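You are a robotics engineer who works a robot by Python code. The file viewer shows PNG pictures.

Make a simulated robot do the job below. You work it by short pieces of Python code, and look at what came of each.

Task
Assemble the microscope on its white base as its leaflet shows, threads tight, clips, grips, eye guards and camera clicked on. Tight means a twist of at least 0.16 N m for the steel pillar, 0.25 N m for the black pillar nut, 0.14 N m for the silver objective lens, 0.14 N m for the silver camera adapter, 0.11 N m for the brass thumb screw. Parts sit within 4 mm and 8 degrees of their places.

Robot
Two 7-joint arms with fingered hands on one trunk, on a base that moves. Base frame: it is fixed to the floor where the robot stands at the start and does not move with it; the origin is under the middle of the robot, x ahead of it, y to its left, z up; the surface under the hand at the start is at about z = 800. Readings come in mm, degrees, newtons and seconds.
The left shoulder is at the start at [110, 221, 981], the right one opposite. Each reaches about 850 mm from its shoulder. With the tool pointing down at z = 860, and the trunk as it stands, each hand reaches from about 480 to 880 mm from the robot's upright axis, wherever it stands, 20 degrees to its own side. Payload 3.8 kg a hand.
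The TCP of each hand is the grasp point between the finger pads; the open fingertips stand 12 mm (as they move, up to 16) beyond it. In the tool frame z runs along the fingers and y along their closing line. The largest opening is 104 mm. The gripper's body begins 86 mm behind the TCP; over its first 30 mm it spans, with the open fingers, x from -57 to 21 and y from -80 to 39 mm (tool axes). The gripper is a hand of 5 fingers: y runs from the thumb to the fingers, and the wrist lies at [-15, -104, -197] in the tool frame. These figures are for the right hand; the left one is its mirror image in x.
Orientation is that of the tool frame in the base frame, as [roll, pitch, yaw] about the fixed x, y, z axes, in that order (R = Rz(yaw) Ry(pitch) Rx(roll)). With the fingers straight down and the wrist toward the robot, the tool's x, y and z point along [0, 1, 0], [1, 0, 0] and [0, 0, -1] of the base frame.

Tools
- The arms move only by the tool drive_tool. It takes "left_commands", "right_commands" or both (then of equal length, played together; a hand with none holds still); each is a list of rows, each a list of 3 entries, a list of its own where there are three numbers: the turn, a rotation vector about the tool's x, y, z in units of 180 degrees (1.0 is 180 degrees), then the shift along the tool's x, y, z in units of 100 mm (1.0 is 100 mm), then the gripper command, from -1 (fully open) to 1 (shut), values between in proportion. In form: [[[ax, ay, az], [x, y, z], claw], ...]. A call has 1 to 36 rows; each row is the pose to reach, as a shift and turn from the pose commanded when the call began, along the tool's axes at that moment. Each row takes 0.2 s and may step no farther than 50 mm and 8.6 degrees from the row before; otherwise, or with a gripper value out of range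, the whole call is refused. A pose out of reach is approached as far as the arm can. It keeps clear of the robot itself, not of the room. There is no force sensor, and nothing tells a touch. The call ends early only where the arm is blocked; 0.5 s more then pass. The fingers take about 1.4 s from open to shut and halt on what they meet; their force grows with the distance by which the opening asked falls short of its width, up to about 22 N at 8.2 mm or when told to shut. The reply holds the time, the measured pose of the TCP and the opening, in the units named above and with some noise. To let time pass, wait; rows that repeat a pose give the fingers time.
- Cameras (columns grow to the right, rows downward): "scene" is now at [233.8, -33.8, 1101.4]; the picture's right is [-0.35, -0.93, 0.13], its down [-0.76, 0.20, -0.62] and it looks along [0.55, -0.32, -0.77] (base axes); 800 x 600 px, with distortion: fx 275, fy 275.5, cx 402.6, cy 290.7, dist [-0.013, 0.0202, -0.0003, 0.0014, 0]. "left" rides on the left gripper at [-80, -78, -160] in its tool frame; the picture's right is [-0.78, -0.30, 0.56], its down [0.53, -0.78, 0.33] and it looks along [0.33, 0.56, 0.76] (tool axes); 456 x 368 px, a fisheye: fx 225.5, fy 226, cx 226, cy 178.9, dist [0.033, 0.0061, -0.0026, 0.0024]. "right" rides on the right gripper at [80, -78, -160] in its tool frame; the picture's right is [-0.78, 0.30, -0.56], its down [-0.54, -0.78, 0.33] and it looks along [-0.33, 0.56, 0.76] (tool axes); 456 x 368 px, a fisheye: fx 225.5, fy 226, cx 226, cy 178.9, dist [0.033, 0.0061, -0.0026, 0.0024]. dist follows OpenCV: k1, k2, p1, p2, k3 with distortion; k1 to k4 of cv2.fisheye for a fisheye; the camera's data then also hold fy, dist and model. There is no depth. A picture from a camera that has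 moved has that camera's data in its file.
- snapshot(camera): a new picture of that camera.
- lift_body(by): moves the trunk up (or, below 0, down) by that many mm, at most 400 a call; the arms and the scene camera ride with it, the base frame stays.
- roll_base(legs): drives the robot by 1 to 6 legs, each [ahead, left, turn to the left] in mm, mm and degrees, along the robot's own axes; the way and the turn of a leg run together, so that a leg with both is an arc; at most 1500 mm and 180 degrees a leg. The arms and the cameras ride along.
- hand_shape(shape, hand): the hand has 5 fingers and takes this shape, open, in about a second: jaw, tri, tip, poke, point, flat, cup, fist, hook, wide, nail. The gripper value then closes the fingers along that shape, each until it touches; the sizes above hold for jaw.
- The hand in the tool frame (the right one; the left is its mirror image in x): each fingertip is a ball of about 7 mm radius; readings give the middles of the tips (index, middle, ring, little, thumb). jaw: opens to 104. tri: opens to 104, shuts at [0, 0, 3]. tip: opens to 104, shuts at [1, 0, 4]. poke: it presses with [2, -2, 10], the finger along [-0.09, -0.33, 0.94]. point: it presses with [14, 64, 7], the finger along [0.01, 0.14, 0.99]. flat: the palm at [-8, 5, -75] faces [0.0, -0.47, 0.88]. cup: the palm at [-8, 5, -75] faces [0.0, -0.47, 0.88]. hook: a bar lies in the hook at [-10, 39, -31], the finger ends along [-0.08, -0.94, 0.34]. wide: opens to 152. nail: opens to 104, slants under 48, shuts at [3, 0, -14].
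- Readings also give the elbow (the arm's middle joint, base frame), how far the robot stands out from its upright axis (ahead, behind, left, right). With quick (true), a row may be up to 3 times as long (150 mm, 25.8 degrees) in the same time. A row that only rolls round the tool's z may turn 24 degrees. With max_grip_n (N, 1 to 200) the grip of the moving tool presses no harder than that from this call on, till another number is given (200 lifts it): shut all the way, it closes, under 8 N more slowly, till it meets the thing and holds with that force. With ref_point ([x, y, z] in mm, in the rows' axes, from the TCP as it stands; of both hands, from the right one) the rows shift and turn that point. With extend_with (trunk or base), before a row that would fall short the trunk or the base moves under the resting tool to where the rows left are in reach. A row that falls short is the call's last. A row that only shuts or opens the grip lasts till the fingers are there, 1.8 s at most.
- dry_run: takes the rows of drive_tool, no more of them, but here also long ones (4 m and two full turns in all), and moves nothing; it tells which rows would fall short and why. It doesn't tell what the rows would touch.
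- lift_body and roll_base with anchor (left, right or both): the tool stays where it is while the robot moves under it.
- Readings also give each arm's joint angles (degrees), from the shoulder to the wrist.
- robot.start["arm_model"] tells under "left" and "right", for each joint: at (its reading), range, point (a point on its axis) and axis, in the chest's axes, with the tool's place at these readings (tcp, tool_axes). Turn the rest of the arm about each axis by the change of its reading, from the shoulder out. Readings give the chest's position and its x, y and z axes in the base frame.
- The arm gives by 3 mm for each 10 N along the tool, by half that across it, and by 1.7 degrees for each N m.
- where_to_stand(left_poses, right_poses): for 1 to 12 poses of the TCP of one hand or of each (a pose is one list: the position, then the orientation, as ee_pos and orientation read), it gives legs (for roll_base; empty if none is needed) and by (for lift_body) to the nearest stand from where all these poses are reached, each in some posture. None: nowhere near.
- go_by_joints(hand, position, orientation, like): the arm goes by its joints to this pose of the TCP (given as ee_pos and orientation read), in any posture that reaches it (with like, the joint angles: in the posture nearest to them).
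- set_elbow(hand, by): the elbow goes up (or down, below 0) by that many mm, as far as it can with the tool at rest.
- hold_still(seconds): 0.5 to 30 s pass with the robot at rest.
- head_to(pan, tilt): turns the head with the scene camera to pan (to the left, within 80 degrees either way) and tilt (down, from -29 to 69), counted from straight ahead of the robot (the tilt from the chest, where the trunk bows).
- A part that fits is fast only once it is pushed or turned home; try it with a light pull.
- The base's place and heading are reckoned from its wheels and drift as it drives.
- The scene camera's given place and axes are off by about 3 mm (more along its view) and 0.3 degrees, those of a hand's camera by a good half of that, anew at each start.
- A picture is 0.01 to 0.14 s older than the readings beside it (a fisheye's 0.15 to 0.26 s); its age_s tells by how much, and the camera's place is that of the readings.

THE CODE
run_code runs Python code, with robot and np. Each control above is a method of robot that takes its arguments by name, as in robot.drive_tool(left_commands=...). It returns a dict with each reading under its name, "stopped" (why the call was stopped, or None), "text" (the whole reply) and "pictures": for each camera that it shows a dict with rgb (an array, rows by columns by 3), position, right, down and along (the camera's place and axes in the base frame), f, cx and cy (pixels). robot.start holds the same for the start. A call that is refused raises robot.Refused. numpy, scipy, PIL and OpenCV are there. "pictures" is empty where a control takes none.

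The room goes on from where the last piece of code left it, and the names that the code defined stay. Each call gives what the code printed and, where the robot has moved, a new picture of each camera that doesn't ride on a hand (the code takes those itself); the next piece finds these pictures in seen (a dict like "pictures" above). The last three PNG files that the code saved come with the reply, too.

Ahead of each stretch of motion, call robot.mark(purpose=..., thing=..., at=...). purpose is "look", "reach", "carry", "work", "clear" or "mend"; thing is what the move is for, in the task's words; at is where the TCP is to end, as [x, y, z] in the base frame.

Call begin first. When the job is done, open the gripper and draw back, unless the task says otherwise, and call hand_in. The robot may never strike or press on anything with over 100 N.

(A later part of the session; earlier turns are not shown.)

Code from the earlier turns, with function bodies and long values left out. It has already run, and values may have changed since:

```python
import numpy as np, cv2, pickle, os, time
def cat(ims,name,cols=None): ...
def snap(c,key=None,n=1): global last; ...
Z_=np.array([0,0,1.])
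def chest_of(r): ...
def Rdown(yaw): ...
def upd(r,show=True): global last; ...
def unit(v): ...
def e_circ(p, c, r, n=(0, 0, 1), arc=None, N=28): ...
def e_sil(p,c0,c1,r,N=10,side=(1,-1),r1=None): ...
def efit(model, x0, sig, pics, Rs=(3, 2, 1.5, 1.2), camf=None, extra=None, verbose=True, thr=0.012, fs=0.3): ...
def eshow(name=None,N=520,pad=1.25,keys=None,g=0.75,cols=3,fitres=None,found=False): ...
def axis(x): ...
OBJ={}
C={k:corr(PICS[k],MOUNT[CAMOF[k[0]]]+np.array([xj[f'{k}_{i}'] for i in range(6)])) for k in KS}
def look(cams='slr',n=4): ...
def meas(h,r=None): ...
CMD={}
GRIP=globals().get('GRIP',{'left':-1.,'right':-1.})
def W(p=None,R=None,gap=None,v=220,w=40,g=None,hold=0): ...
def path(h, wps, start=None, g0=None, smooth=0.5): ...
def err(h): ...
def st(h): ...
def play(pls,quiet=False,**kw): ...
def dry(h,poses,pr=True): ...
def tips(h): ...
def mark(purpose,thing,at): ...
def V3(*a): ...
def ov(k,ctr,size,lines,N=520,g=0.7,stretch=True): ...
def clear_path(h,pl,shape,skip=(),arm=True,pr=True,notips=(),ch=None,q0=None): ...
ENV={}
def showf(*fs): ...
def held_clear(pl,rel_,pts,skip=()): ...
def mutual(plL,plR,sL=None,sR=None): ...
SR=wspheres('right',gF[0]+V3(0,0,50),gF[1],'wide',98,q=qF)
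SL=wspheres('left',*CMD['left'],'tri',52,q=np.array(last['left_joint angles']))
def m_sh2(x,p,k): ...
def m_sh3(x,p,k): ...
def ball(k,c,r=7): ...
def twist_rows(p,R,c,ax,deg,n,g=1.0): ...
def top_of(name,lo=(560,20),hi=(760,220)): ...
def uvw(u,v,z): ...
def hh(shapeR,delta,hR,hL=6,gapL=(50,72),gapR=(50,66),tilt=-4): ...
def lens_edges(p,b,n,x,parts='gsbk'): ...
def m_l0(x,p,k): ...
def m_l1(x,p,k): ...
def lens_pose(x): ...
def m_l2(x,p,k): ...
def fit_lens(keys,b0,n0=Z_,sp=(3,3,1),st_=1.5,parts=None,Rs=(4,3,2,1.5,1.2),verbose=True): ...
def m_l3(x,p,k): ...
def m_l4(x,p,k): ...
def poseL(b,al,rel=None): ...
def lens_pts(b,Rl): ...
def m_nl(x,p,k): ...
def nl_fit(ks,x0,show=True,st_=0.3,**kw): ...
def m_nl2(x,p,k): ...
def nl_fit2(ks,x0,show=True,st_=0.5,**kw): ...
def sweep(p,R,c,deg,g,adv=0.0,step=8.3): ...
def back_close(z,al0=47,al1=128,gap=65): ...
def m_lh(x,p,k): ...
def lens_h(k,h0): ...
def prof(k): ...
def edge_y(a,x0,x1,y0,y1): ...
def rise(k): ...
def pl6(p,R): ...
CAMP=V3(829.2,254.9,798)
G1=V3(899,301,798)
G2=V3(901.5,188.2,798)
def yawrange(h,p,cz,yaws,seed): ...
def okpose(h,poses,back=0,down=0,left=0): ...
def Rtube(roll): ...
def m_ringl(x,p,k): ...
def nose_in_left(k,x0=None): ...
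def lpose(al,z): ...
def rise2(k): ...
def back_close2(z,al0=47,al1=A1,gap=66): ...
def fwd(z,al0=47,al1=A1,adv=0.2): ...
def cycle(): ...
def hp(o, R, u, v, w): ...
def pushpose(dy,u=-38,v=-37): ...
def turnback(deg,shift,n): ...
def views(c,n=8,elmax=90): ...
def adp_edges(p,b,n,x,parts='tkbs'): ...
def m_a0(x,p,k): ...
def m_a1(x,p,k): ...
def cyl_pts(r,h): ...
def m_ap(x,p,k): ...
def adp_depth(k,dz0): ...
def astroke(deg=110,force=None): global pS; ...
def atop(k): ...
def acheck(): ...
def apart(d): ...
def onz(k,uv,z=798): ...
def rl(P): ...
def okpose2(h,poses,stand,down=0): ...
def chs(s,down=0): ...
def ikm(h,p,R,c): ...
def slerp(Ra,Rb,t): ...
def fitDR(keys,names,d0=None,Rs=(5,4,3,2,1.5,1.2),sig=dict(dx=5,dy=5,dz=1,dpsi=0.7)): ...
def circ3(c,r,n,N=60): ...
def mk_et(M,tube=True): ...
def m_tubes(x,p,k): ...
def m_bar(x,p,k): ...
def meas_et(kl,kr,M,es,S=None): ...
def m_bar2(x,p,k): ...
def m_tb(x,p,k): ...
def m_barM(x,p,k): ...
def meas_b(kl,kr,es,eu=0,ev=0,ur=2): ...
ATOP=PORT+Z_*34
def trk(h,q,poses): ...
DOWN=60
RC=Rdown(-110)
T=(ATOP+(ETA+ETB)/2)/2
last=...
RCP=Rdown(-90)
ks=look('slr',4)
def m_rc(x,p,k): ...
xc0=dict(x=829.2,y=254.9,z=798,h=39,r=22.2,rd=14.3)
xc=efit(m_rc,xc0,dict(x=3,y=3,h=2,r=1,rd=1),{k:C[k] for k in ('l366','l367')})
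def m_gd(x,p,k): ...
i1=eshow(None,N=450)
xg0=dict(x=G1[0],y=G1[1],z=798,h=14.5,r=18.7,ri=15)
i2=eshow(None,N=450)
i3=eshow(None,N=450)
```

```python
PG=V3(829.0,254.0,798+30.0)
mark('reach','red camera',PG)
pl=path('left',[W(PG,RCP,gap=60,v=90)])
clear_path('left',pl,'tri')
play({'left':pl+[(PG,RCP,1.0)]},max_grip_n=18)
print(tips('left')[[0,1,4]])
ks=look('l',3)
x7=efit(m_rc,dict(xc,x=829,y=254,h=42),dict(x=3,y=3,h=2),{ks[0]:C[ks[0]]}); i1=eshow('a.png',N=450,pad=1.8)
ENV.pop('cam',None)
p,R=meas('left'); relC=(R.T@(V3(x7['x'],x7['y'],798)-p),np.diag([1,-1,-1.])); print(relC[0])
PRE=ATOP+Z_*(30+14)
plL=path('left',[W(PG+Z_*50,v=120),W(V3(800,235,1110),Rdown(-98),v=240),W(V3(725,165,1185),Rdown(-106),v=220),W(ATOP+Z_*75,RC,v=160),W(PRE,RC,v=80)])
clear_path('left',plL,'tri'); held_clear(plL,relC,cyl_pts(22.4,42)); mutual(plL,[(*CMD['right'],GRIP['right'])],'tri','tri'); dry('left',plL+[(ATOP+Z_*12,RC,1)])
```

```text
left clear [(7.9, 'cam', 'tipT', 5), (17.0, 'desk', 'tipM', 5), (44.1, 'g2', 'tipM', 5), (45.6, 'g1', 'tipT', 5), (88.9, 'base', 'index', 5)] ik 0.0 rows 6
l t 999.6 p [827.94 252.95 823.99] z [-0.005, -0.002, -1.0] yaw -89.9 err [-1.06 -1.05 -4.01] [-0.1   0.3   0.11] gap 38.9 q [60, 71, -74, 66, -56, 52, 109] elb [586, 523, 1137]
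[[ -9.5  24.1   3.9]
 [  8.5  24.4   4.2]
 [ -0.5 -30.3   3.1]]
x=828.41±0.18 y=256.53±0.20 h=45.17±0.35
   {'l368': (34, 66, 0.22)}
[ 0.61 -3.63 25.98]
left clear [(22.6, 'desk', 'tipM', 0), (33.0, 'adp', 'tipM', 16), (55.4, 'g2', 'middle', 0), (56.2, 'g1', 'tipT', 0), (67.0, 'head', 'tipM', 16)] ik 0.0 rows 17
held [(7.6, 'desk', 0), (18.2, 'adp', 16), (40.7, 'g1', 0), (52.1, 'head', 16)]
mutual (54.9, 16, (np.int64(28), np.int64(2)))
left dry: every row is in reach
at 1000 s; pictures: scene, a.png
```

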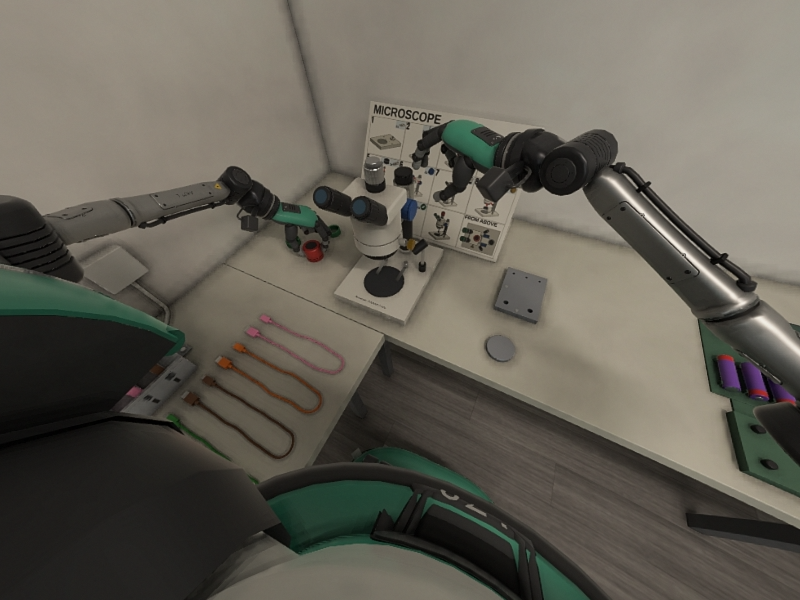

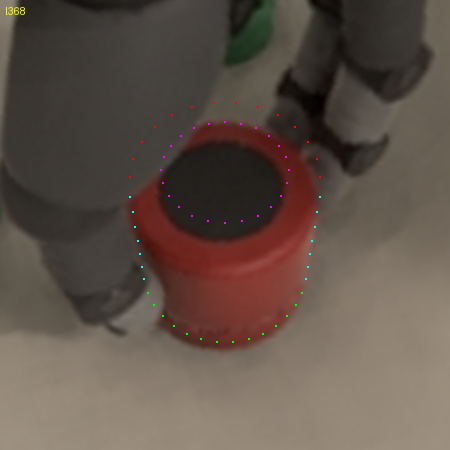

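```python
p,R=meas('left'); CMD['left']=(p+V3(0.3,0.5,0.3),CMD['left'][1])
relC=(V3(-0.5,-2.3,26.0),np.diag([1,-1,-1.]))
PRE=ATOP+Z_*10-RC@relC[0]
plL=path('left',[W(p+Z_*50,v=120),W(V3(800,235,1110),Rdown(-98),v=240),W(V3(725,165,1180),Rdown(-106),v=220),W(PRE+Z_*32,RC,v=160),W(PRE,RC,v=80)])
clear_path('left',plL,'tri'); held_clear(plL,relC,cyl_pts(22.4,42)); t=dry('left',plL)
if 'every row' in t:
    mark('carry','red camera',PRE-Z_*17)
    play({'left':plL+[plL[-1]]*2})
    print(tips('left')[[0,1,4]])
    ks=look('slr',4); print(ks)
    p,R=meas('left'); b=p+R@relC[0]
    L=[circ3(ATOP,12,Z_),circ3(ATOP-Z_*7.6,15.9,Z_),circ3(b,22.3,R[:,2]),circ3(b-R[:,2]*42,14.6,R[:,2])]
    cat([ov(k,ATOP+Z_*12,110,L,N=500) for k in ks],'a.png',3)
```

```text
left clear [(18.4, 'desk', 'tipM', 0), (25.0, 'adp', 'tipM', 17), (54.1, 'g2', 'middle', 0), (55.6, 'g1', 'tipT', 0), (59.0, 'head', 'tipM', 17)] ik 0.0 rows 18
held [(3.4, 'desk', 0), (11.9, 'adp', 17), (43.3, 'g1', 0), (44.4, 'head', 17)]
left dry: every row is in reach
l t 1003.7 p [ 666.63  103.19 1144.79] z [-0.004, -0.0, -1.0] yaw -110.2 err [ 2.4  -0.7   2.26] [-0.03  0.22 -0.19] gap 37.3 q [88, 62, -58, 95, -70, 85, 148] elb [614, 473, 1201]
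[[ -9.5  24.1   3.9]
 [  8.5  24.4   4.2]
 [ -0.5 -30.3   3.1]]
['s369', 'l369', 'r369']
at 1004 s; pictures: scene, a.png
```

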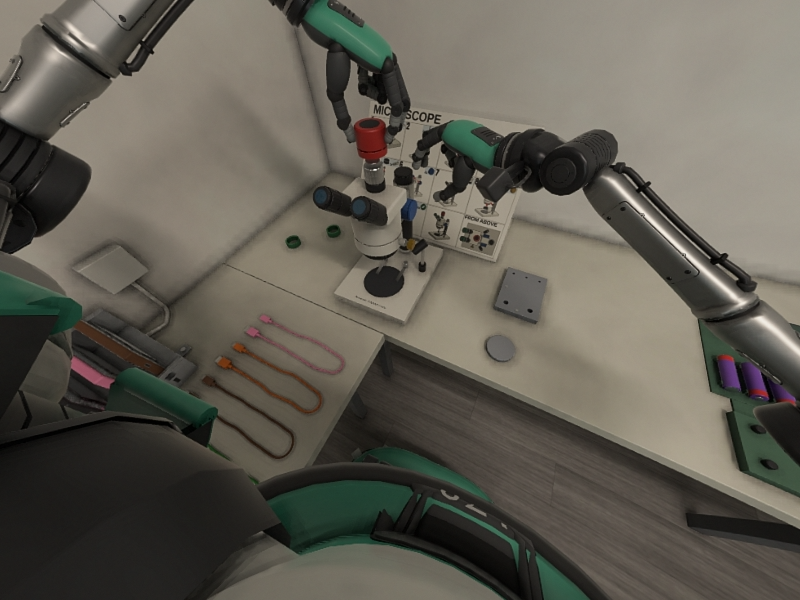

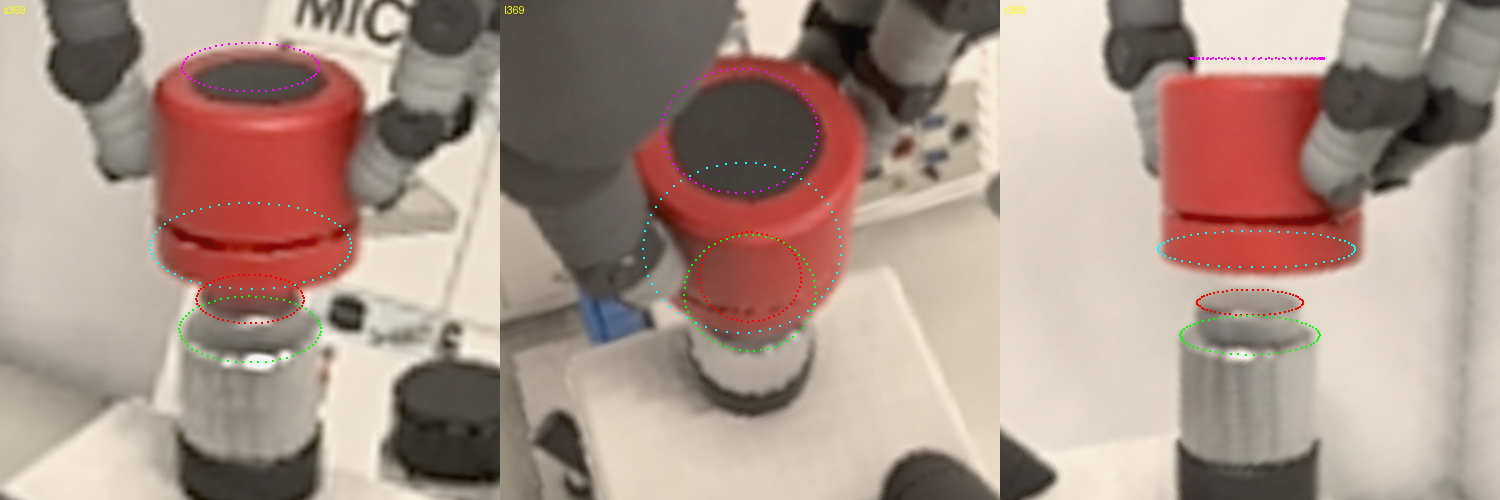

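```python
def m_ca(x,p,k):
    h=k[0]
    o=ATOP+V3(x['x'+h],x['y'+h],x['z'+h]); n=axis(x); b=o+V3(x['ex'],x['ey'],x['ez']); F=lambda t:b+n*t
    E=[]
    if h=='r':
        E+=[e_sil(p,o-Z_*12,o-Z_*31,x['ra'],N=10),e_circ(p,o-Z_*x['hp'],16.3,Z_,arc=(-60,60),N=20),e_sil(p,F(1.5),F(6),x['r'],N=4),e_sil(p,F(11),F(18),x['r'],N=5,side=(SR,)),e_circ(p,F(0),x['r']-0.6,n,arc=(-70,70),N=24),e_circ(p,F(x['h']),x['r']-1.5,n,arc=(-60,15) if SR>0 else (-15,60),N=14)]
    elif h=='s':
        E+=[e_sil(p,o-Z_*12,o-Z_*31,x['ra'],N=10),e_circ(p,o-Z_*x['hp'],16.3,Z_,arc=(-60,60),N=20),e_sil(p,F(1.5),F(14),x['r'],N=8),e_circ(p,F(0),x['r']-0.6,n,arc=(-70,70),N=24),e_circ(p,F(x['h']),x['rd'],n,N=20)]
    else:
        E+=[e_circ(p,o-Z_*x['hq'],x['rq'],Z_,arc=(-75,75),N=28),e_circ(p,o-Z_*x['hp'],16.0,Z_,arc=(-60,60),N=20),e_sil(p,F(3),F(32),x['r'],N=8,side=(SL,)),e_circ(p,F(0),x['r']-0.6,n,arc=(-50,50),N=20),e_circ(p,F(x['h']),x['rd'],n,N=24)]
    return E
def side_of(p,c,want):
    P=e_sil(p,c,c+Z_,10,N=1,side=(1,))[0][0]; r=np.cross(unit(c-p['position']),Z_)
    return 1 if ((P-c)@r)*want>0 else -1
SR=side_of(C[ks[2]],ATOP,-1); SL=side_of(C[ks[1]],ATOP,1)
x={a+h:0 for a in 'xyz' for h in 'rsl'}; x.update(ex=2.5,ey=-2,ez=11.5,tx=0,ty=0,ra=15.7,hp=34,hq=44,rq=16.5,r=22.4,h=39.5,rd=14.6,zr=-1.5)
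sg={a+h:2 for a in 'xyz' for h in 'rsl'}; sg.update(ex=4,ey=4,ez=3,tx=2,ty=2,ra=0.4,hq=2,rq=0.7,r=0.4,h=2,rd=0.5)
xca=efit(m_ca,x,sg,{k:C[k] for k in ks},Rs=(3,2,1.5,1.2)); eshow('a.png',N=500)
```

```text
xr=0.60±0.74 xs=2.39±1.37 xl=-0.32±0.21 yr=0.78±0.28 ys=-0.24±0.35 yl=0.48±0.41 zr=1.68±0.35 zs=0.55±0.85 zl=0.77±0.89 ex=2.17±0.21 ey=-2.50±0.11 ez=8.90±0.23 tx=0.17±0.30 ty=-0.42±0.24 ra=15.81±0.09 hq=47.07±1.06 rq=17.01±0.30 r=22.62±0.10 h=40.55±0.18 rd=14.88±0.10
   {'s369': (78, 78, 0.12), 'l369': (65, 66, 0.18), 'r369': (60, 62, 0.08)}
at 1004 s; pictures: a.png
```

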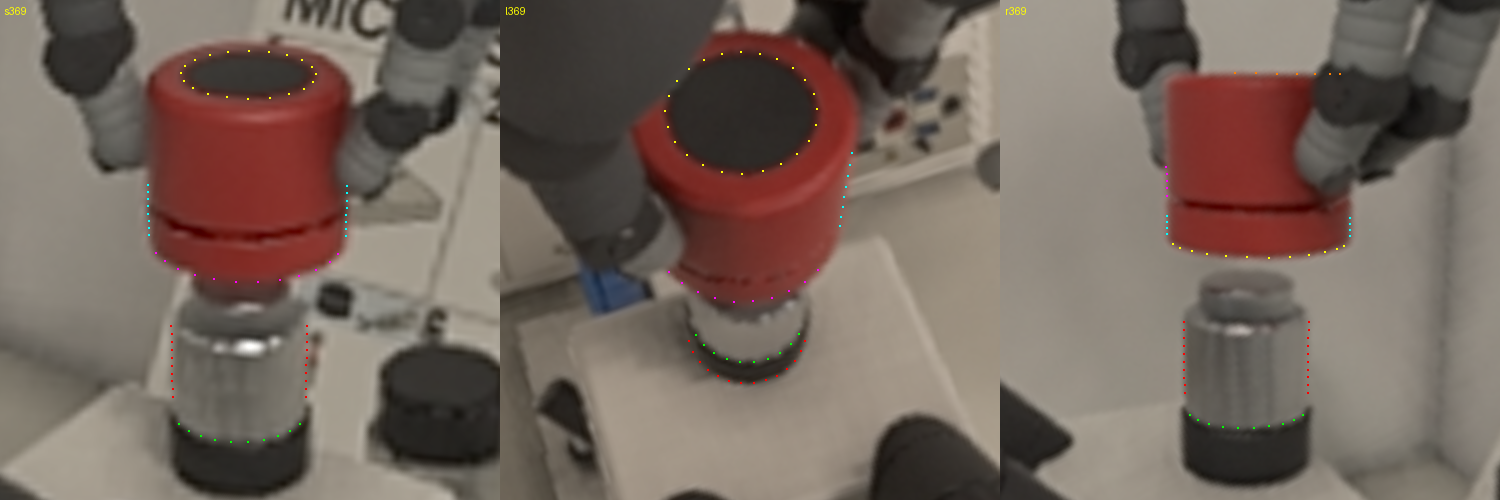

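```python
p,R=CMD['left']
p2=p+V3(-2.2,2.5,-6.5)
play({'left':[(p+(p2-p)*V3(0.8,0.8,0.4),R,1.0),(p2,R,1.0),(p2,R,1.0),(p2,R,1.0)]})
ks=look('slr',4); print(ks)
sg2={a+h:1.5 for a in 'xyz' for h in 'rsl'}; sg2.update(ex=3,ey=3,ez=3,tx=1,ty=1)
xca2=efit(m_ca,dict(xca,ex=0,ey=0,ez=2.5),sg2,{k:C[k] for k in ks},Rs=(3,2,1.5,1.2)); eshow('a.png',N=500)
```

```text
l t 1004.6 p [ 664.92  104.88 1137.59] z [-0.004, -0.0, -1.0] yaw -110.2 err [ 2.89 -1.51  1.56] [-0.03  0.22 -0.19] gap 37.3 q [87, 63, -58, 96, -70, 84, 148] elb [612, 477, 1196]
['s370', 'l370', 'r370']
xr=-0.06±0.50 xs=3.08±0.85 xl=0.66±0.17 yr=0.34±0.19 ys=-0.59±0.22 yl=0.63±0.21 zr=2.10±0.25 zs=-0.18±0.47 zl=0.20±0.43 ex=-0.06±0.20 ey=-0.01±0.11 ez=2.78±0.17 tx=0.43±0.25 ty=-0.38±0.20
   {'s370': (76, 78, 0.17), 'l370': (64, 66, 0.17), 'r370': (60, 62, 0.13)}
at 1005 s; pictures: scene, a.png
```

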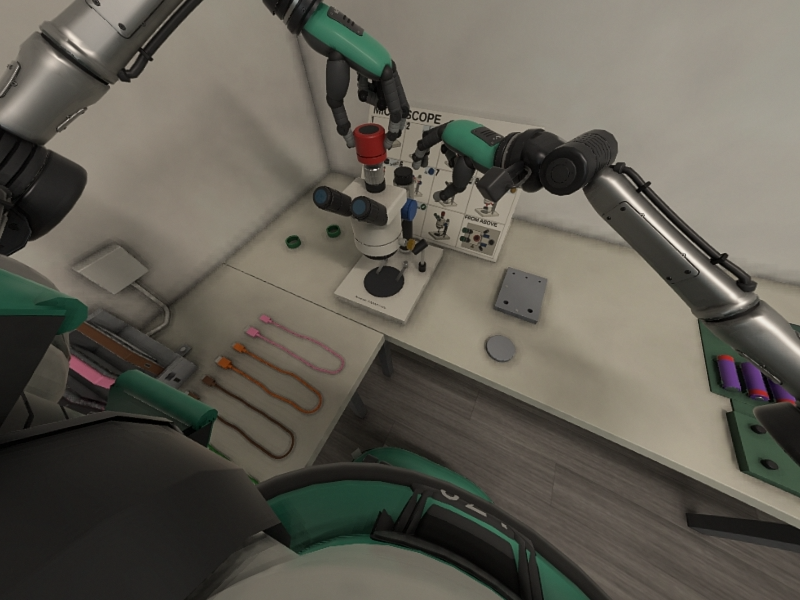

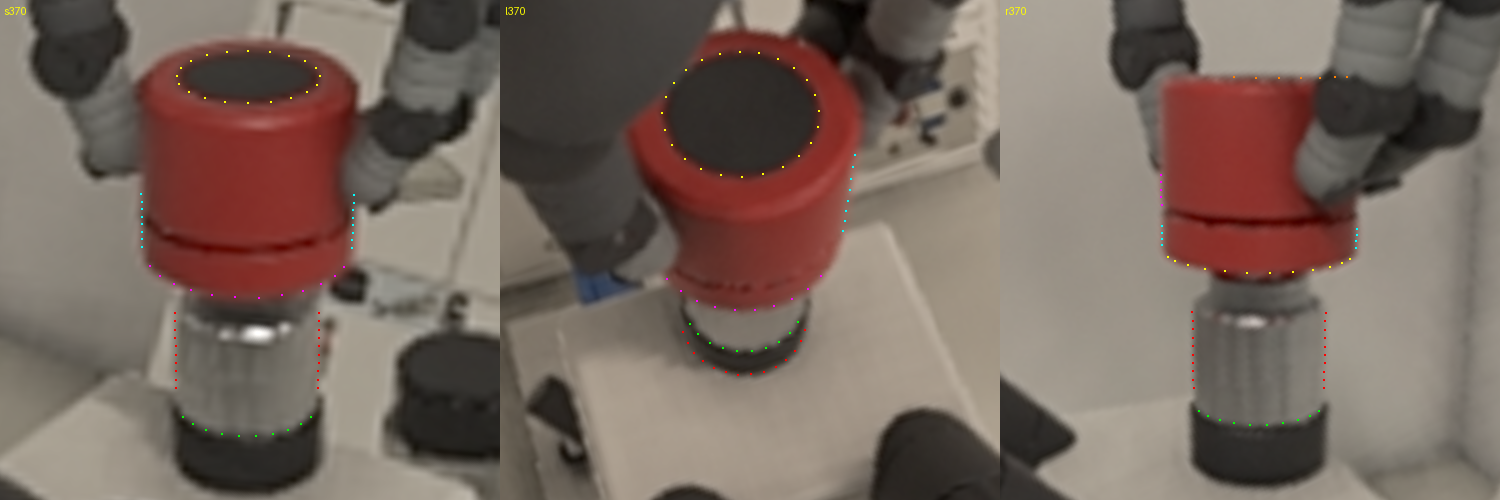

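```python
p,R=CMD['left']; pC0=p.copy()
mark('work','red camera',p-Z_*14)
pl=path('left',[W(p-Z_*10.5,v=12)],smooth=0.3)
play({'left':pl+[pl[-1]]*2})
print(tips('left')[[0,1,4]])
def m_ca2(x,p,k):
    h=k[0]
    o=ATOP+V3(x['x'+h],x['y'+h],x['z'+h]); n=axis(x); b=o+V3(x['ex'],x['ey'],x['ez']); F=lambda t:b+n*t
    E=[e_sil(p,o-Z_*20,o-Z_*31,x['ra'],N=8),e_circ(p,o-Z_*x['hp'],16.3,Z_,arc=(-60,60),N=20),e_circ(p,F(0),x['r']-0.6,n,arc=(-70,70),N=24)]
    if h=='r': E+=[e_sil(p,F(1.5),F(6),x['r'],N=4),e_sil(p,F(11),F(18),x['r'],N=5,side=(SR,)),e_circ(p,F(x['h']),x['r']-1.5,n,arc=(-60,15) if SR>0 else (-15,60),N=14)]
    else: E+=[e_sil(p,F(1.5),F(14),x['r'],N=8),e_circ(p,F(x['h']),x['rd'],n,N=20)]
    return E
def cam_depth(ez,show='a.png'):
    ks=look('sr',4)
    sg={a+h:1.5 for a in 'xyz' for h in 'rs'}; sg.update(ex=1,ey=1,ez=3,tx=1,ty=1)
    x=efit(m_ca2,dict(xca2,ez=ez),sg,{k:C[k] for k in ks},Rs=(3,2,1.5,1.2))
    if show: eshow(show,N=500)
    return x
xc3=cam_depth(-6.5)
```

```text
l t 1006.3 p [ 663.92  105.37 1128.09] z [-0.004, -0.0, -1.0] yaw -110.2 err [ 1.89 -1.02  2.56] [-0.03  0.22 -0.19] gap 37.1 q [86, 64, -58, 97, -70, 83, 148] elb [607, 479, 1193]
[[ -9.5  24.1   3.9]
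 [  8.7  23.7   4.2]
 [  0.2 -28.7   2.9]]
xr=0.83±0.56 xs=2.66±0.84 yr=0.92±0.21 ys=-0.42±0.24 zr=1.45±0.28 zs=0.32±0.48 ex=-0.45±0.34 ey=0.36±0.14 ez=-8.13±0.22 tx=-0.08±0.42 ty=-0.25±0.27
   {'s371': (74, 74, 0.09), 'r371': (58, 58, 0.1)}
at 1006 s; pictures: scene, a.png
```

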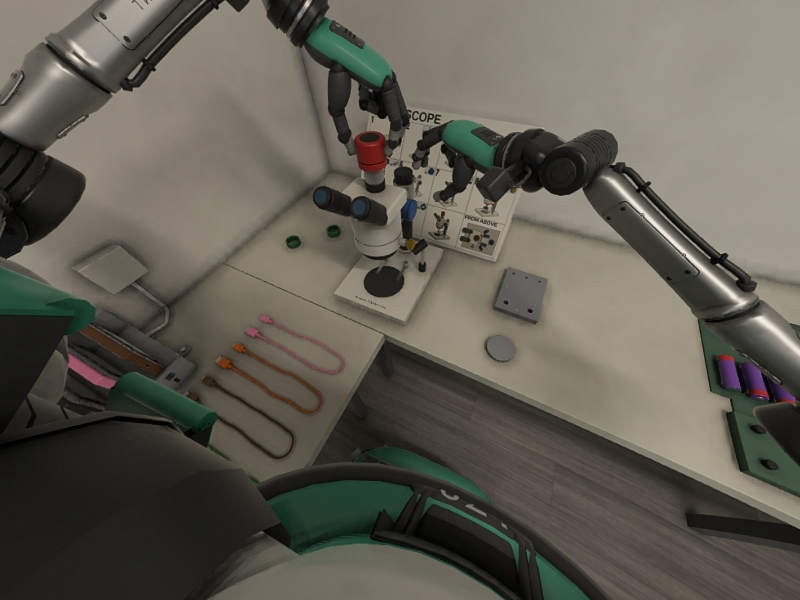

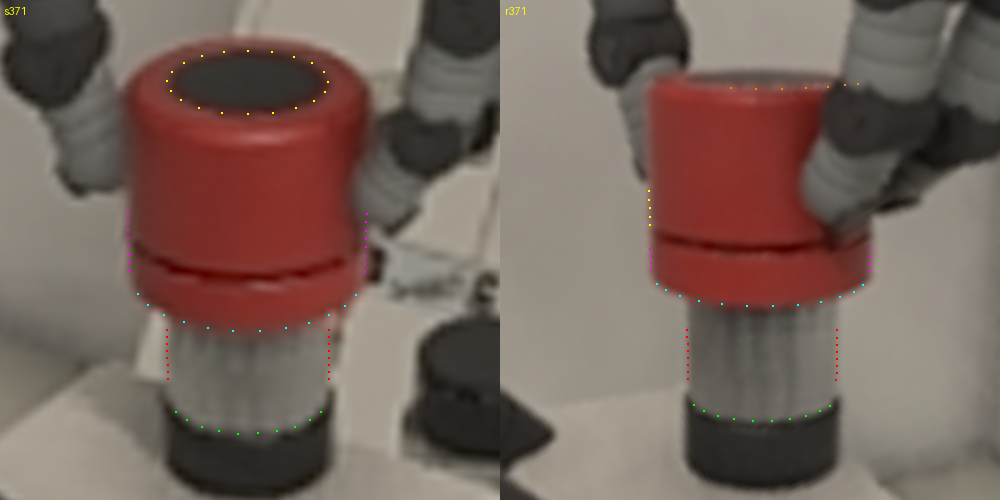

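```python
p,R=CMD['left']
pl=path('left',[W(p-Z_*5.0,v=8)],smooth=0.3)
play({'left':pl+[pl[-1]]*2})
print(tips('left')[[0,1,4]])
xc4=cam_depth(-9.5)
```

```text
l t 1007.8 p [ 664.32  105.67 1124.59] z [0.001, -0.002, -1.0] yaw -110.1 err [ 2.29 -0.71  4.06] [-0.13 -0.06 -0.09] gap 37.6 q [86, 64, -58, 97, -70, 82, 148] elb [609, 480, 1191]
[[ -9.5  24.1   3.9]
 [  7.9  24.    3.3]
 [  0.2 -28.7   2.9]]
xr=1.04±0.54 xs=2.70±0.84 yr=0.88±0.20 ys=-0.50±0.23 zr=1.15±0.27 zs=0.21±0.48 ex=-0.42±0.33 ey=-0.05±0.14 ez=-9.23±0.22 tx=0.49±0.41 ty=0.13±0.27
   {'s372': (73, 74, 0.11), 'r372': (57, 58, 0.08)}
at 1008 s; pictures: scene, a.png
```

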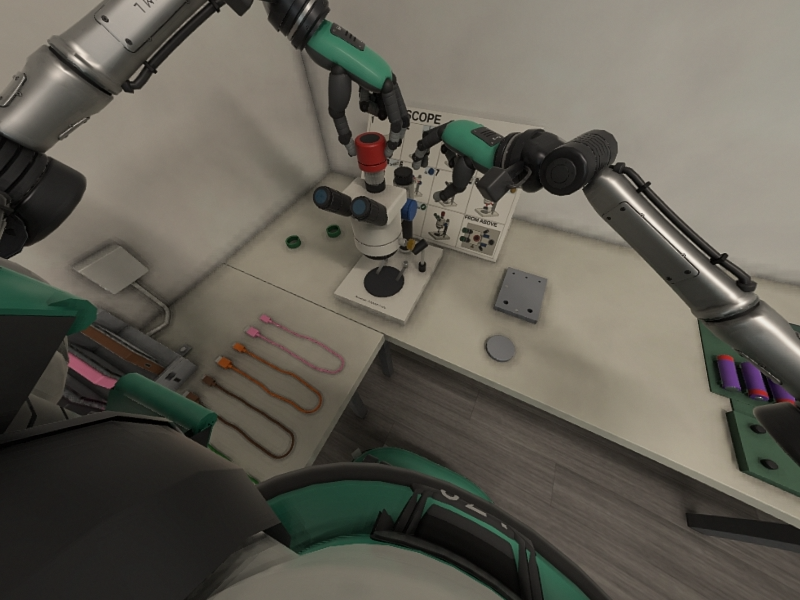

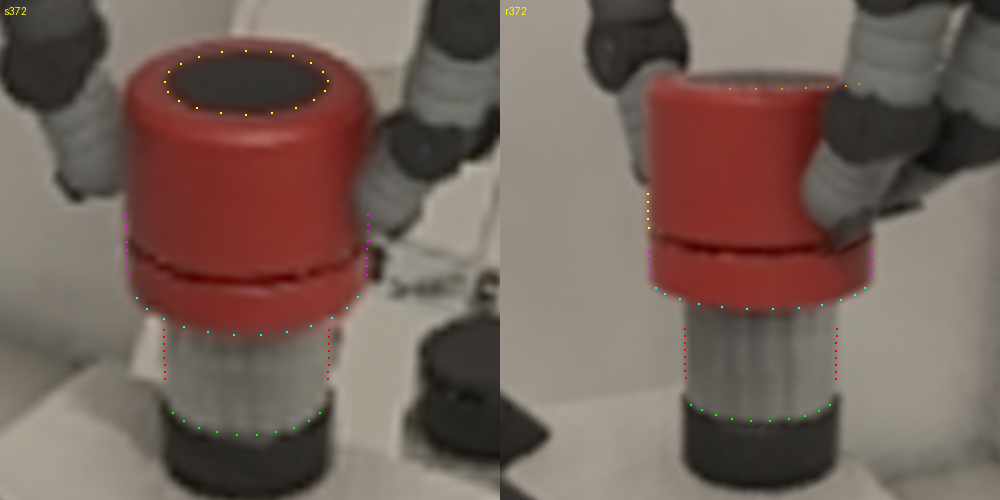

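```python
p,R=CMD['left']
pl=path('left',[W(p-Z_*3.5,v=8)],smooth=0.2)
play({'left':pl+[pl[-1]]*2})
print(tips('left')[[0,1,4]])
xc5=cam_depth(-9.5)
zs=[robot.hold_still(seconds=0.5) for _ in range(0)]
```

```text
l t 1009.1 p [ 663.62  105.57 1124.79] z [-0.001, -0.003, -1.0] yaw -110.2 err [ 1.59 -0.82  7.76] [-0.19  0.07 -0.19] gap 37.8 q [85, 65, -58, 98, -70, 82, 147] elb [608, 482, 1194]
[[ -7.7  23.6   4.1]
 [  7.9  24.    3.3]
 [ -0.6 -30.5   2.3]]
xr=0.59±0.56 xs=2.98±0.87 yr=1.17±0.21 ys=-0.32±0.23 zr=2.33±0.28 zs=-0.20±0.50 ex=-0.18±0.35 ey=0.08±0.15 ez=-9.30±0.22 tx=0.43±0.43 ty=-0.03±0.30
   {'s373': (73, 74, 0.14), 'r373': (56, 58, 0.12)}
at 1009 s; pictures: scene, a.png
```

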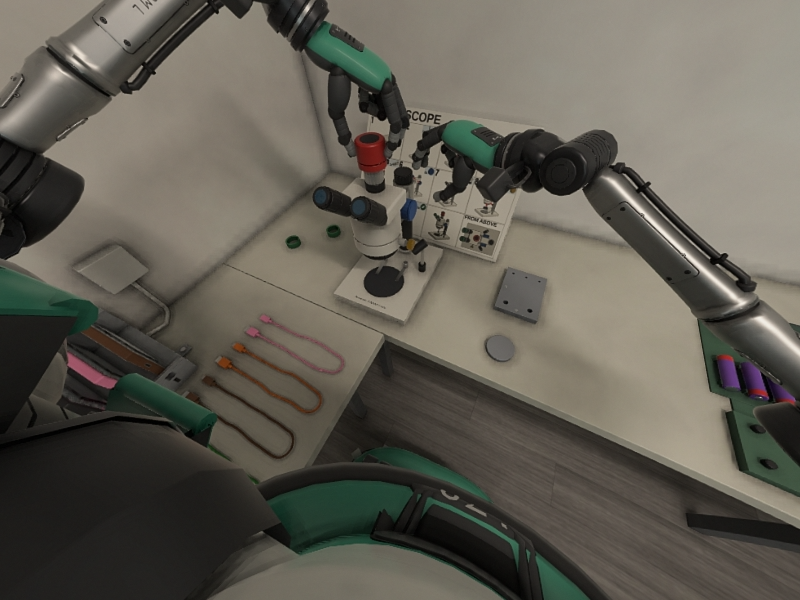

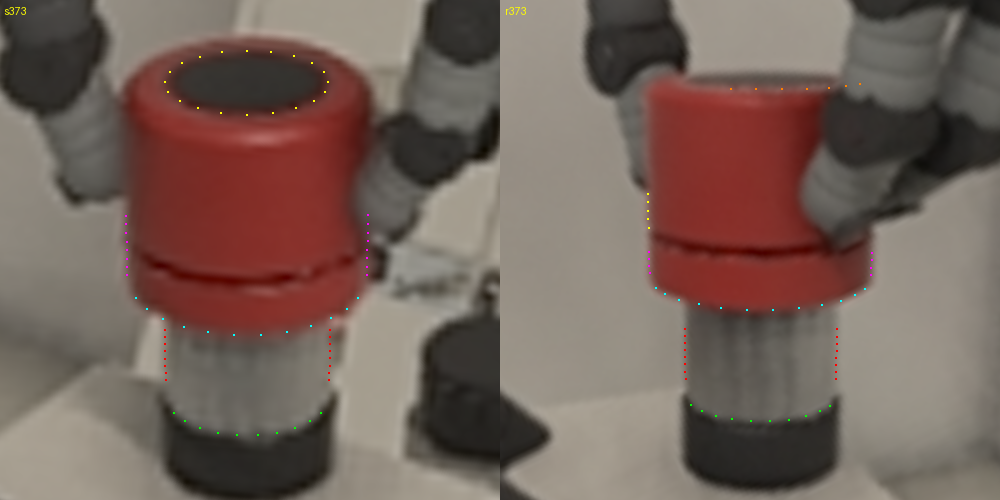

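```python
p,R=CMD['left']
pl=path('left',[W(p+Z_*10.0,v=14)],smooth=0.2)
play({'left':pl+[pl[-1]]*2})
print(tips('left')[[0,1,4]])
xc6=cam_depth(-9.0)
```

```text
l t 1010.6 p [ 664.52  104.87 1126.29] z [-0.003, 0.001, -1.0] yaw -110.1 err [ 2.49 -1.51 -0.74] [ 0.07  0.19 -0.09] gap 37.1 q [86, 64, -58, 97, -70, 83, 148] elb [610, 483, 1196]
[[ -7.7  23.6   4.1]
 [  7.9  24.    3.3]
 [  0.  -30.1   2.7]]
xr=2.07±0.53 xs=3.15±0.85 yr=0.82±0.20 ys=0.12±0.23 zr=2.33±0.27 zs=0.27±0.49 ex=-0.43±0.34 ey=0.13±0.14 ez=-9.19±0.23 tx=-0.02±0.41 ty=0.29±0.28
   {'s374': (74, 74, 0.12), 'r374': (57, 58, 0.14)}
at 1011 s; pictures: scene, a.png
```

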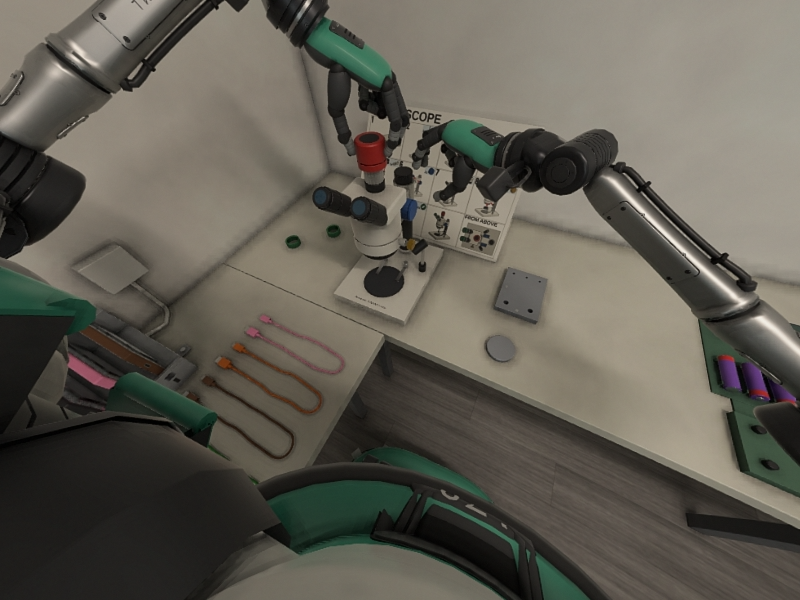

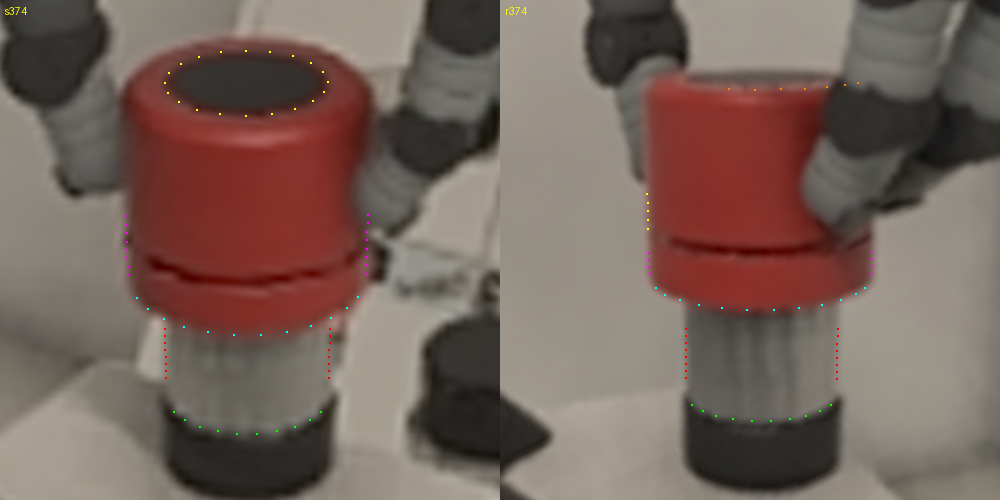

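```python
p,R=CMD['left']
p2=p+Z_*2.2
play({'left':[(p+Z_*1.1,R,1.0),(p2,R,1.0),(p2,R,1.0),(p2,R,1.0)]})
print(tips('left')[[0,1,4]])
xc7=cam_depth(-9.0)
```

```text
l t 1011.6 p [ 663.42  106.57 1130.69] z [-0.002, -0.001, -1.0] yaw -110.1 err [1.39 0.18 1.46] [-0.06  0.13 -0.09] gap 36.8 q [86, 64, -58, 97, -70, 83, 148] elb [610, 479, 1195]
[[ -8.7  23.9   3.7]
 [  7.9  24.    3.3]
 [  0.  -30.1   2.7]]
xr=0.10±0.52 xs=3.14±0.94 yr=2.20±0.21 ys=-0.11±0.24 zr=1.62±0.27 zs=4.37±0.49 ex=0.17±0.34 ey=0.24±0.15 ez=-9.09±0.23 tx=-0.45±0.40 ty=0.28±0.28
   {'s375': (68, 74, 0.13), 'r375': (57, 58, 0.12)}
at 1012 s; pictures: scene, a.png
```

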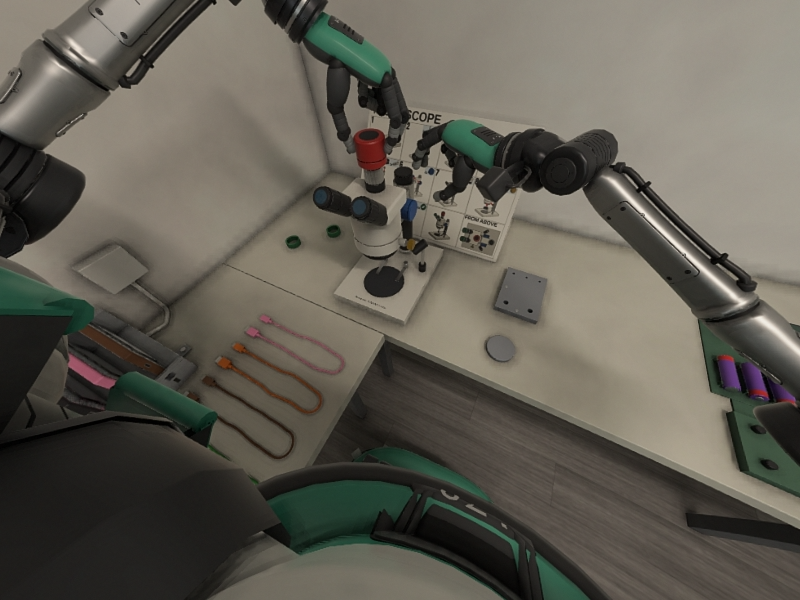

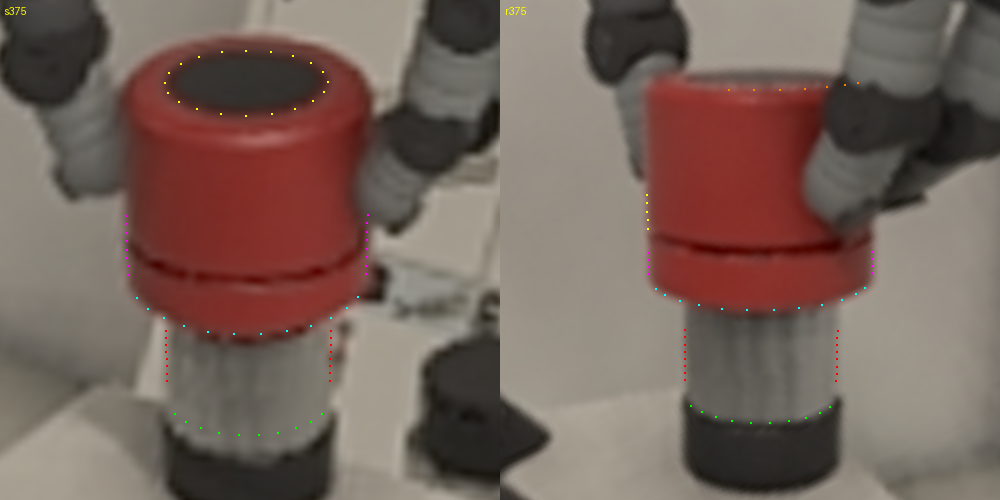

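```python
ks=look('slr',4)
cat([ov(k,ATOP+Z_*0,100,[],N=500) for k in ks]+[ov(k,ATOP+Z_*0,100,[],N=500) for k in ('s374','r374','r375')],'a.png',3)
showf(snap)
```

```text
snap (c, key=None, n=1) :: r=robot.snapshot(camera=c); p=dict(r['pictures'][c]); if_false(n>1)>270; acc=p['rgb'].astype(np.float32); @182; i=next(range((n-1))); acc=(acc+=robot.snapshot(camera=c)['pictures'][c]['rgb']); >182; @252; range((n-1)); p['rgb']=(acc/n); @270; if_false(key)>302; PICS[key]=p; @302; return p
at 1012 s; pictures: a.png
```

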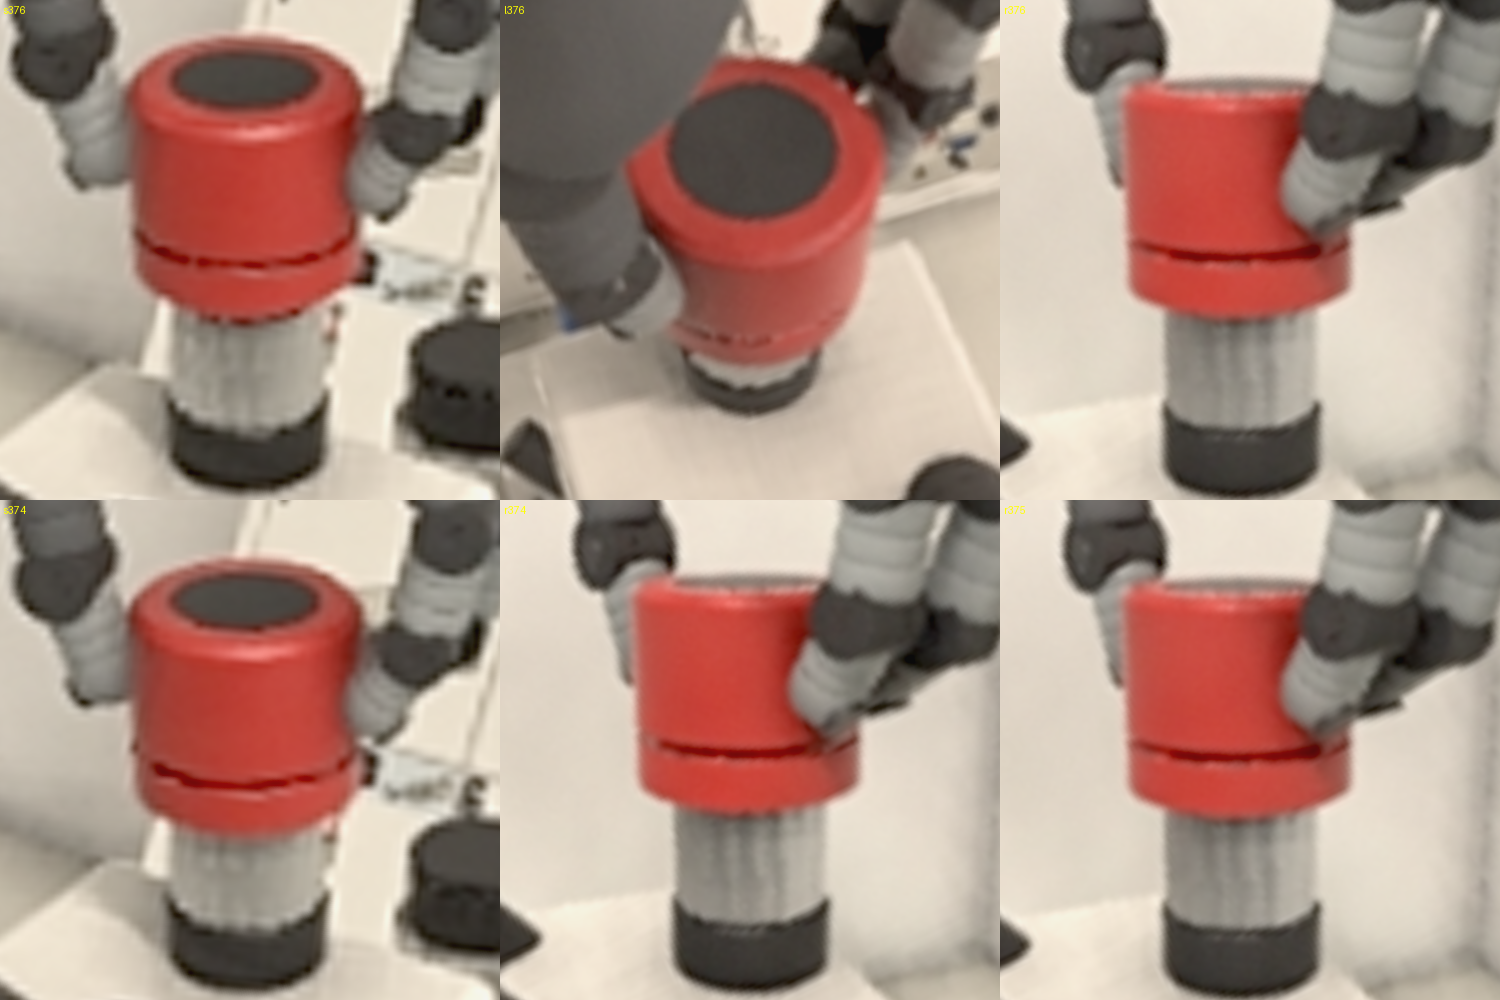

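```python
p,R=CMD['left']
mark('mend','red camera',p+Z_*8)
pl=path('left',[W(p+Z_*9.0,v=25)],smooth=0.2)
play({'left':pl+[pl[-1]]*2})
ks=look('slr',4); print(ks)
xca3=efit(m_ca,dict(xca2,ex=0,ey=0,ez=3),sg2,{k:C[k] for k in ks},Rs=(3,2,1.5,1.2)); eshow('a.png',N=500)
```

```text
l t 1012.7 p [ 664.82  105.68 1139.39] z [-0.003, 0.001, -1.0] yaw -110.1 err [ 2.79 -0.71  1.16] [ 0.07  0.19 -0.09] gap 36.7 q [87, 64, -58, 96, -70, 85, 148] elb [612, 475, 1199]
['s377', 'l377', 'r377']
xr=-0.39±0.43 xs=3.26±0.80 xl=0.02±0.17 yr=0.85±0.17 ys=0.06±0.21 yl=0.74±0.21 zr=1.77±0.22 zs=0.19±0.45 zl=1.40±0.43 ex=-0.76±0.20 ey=0.94±0.11 ez=4.54±0.17 tx=0.19±0.24 ty=-0.11±0.20
   {'s377': (78, 78, 0.13), 'l377': (65, 66, 0.18), 'r377': (61, 62, 0.13)}
at 1013 s; pictures: scene, a.png
```

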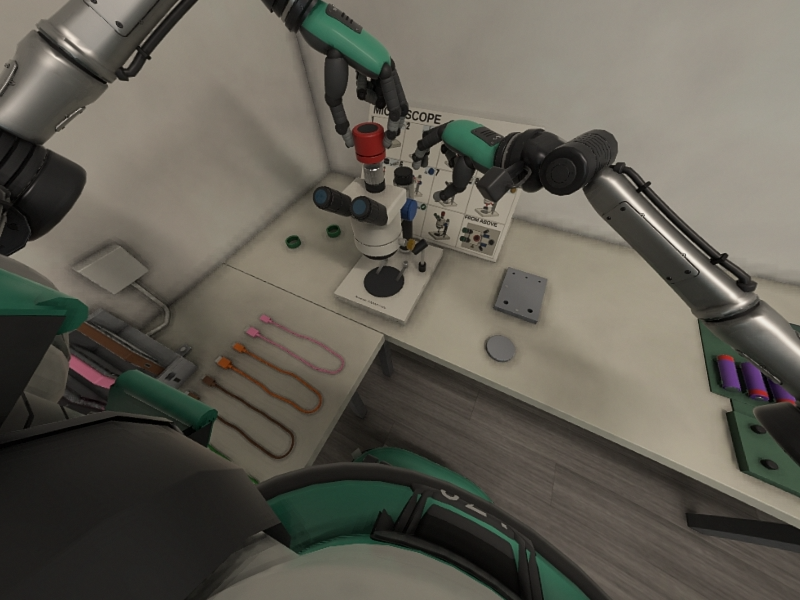

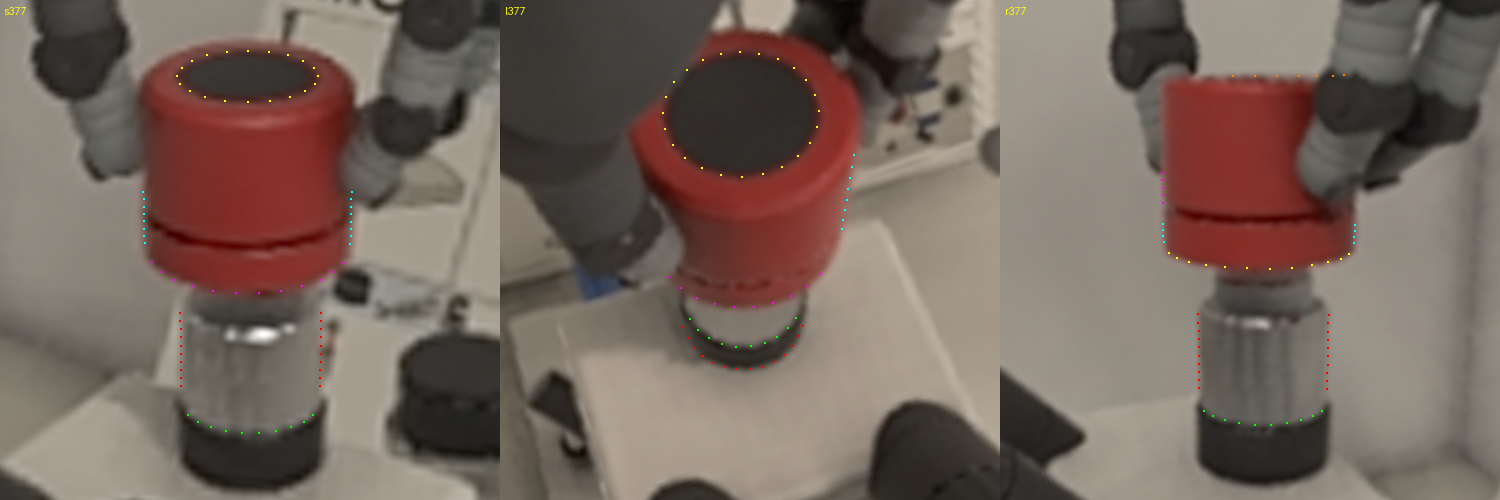

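```python
p,R=CMD['left']; print(p)
c1=p+V3(0.6,-0.8,0)
mark('work','red camera',V3(c1[0],c1[1],1124))
pl=path('left',[W(c1-Z_*2.5,v=8),W(V3(c1[0],c1[1],1124.5),v=14),W(V3(c1[0],c1[1],1117.3),v=9)],smooth=0.3)
play({'left':pl+[pl[-1]]*2})
print(tips('left')[[0,1,4]])
xc8=cam_depth(-9.2)
```

```text
[ 662.03  106.39 1138.23]
l t 1015.6 p [ 665.23  104.08 1125.79] z [0.002, -0.004, -1.0] yaw -110.1 err [ 2.6  -1.51  8.49] [-0.26 -0.12 -0.1 ] gap 36.7 q [85, 64, -58, 97, -71, 82, 148] elb [608, 482, 1193]
[[ -8.1  24.4   4.3]
 [  7.8  23.6   5.1]
 [  0.6 -30.8   3.7]]
xr=0.44±0.55 xs=2.97±0.86 yr=-0.50±0.21 ys=-0.01±0.24 zr=1.82±0.28 zs=0.12±0.49 ex=-0.50±0.34 ey=-0.08±0.14 ez=-9.21±0.22 tx=0.61±0.41 ty=0.03±0.27
   {'s378': (72, 74, 0.15), 'r378': (57, 58, 0.1)}
at 1016 s; pictures: scene, a.png
```

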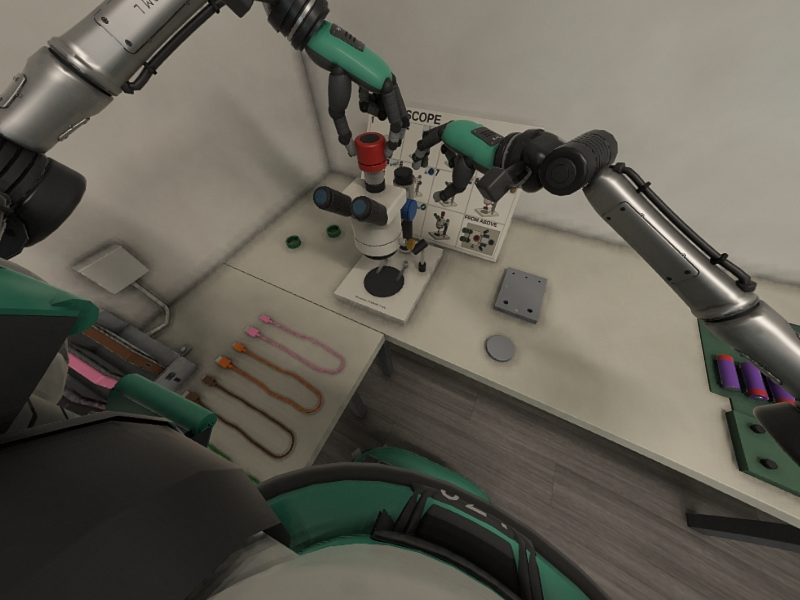

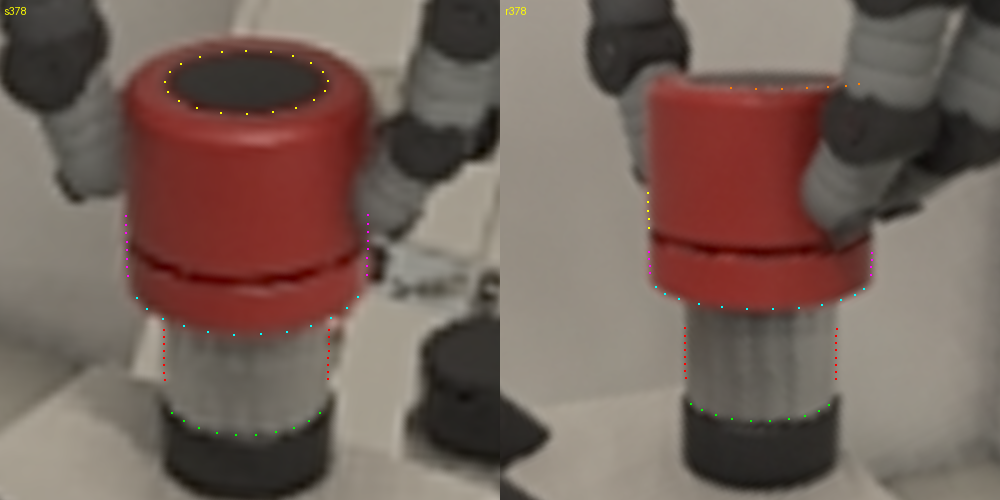

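```python
p,R=CMD['left']
pl=path('left',[W(V3(p[0],p[1],1126.2),v=14)],smooth=0.2)
play({'left':pl+[pl[-1]]*3})
print(tips('left')[[0,1,4]])
xc9=cam_depth(-9.0)
```

```text
l t 1017.3 p [ 665.02  105.48 1127.49] z [-0.003, 0.001, -1.0] yaw -110.2 err [ 2.39 -0.11  1.29] [ 0.07  0.19 -0.19] gap 35.2 q [86, 64, -58, 97, -70, 83, 148] elb [611, 478, 1192]
[[ -8.9  23.7   3.2]
 [  7.8  23.6   5.1]
 [  0.5 -29.1   2.1]]
xr=1.07±0.57 xs=3.22±0.84 yr=-0.07±0.21 ys=-0.11±0.23 zr=1.48±0.28 zs=0.23±0.48 ex=-0.34±0.34 ey=-0.02±0.14 ez=-9.34±0.22 tx=0.74±0.42 ty=-0.14±0.28
   {'s379': (74, 74, 0.12), 'r379': (57, 58, 0.1)}
at 1017 s; pictures: scene, a.png
```

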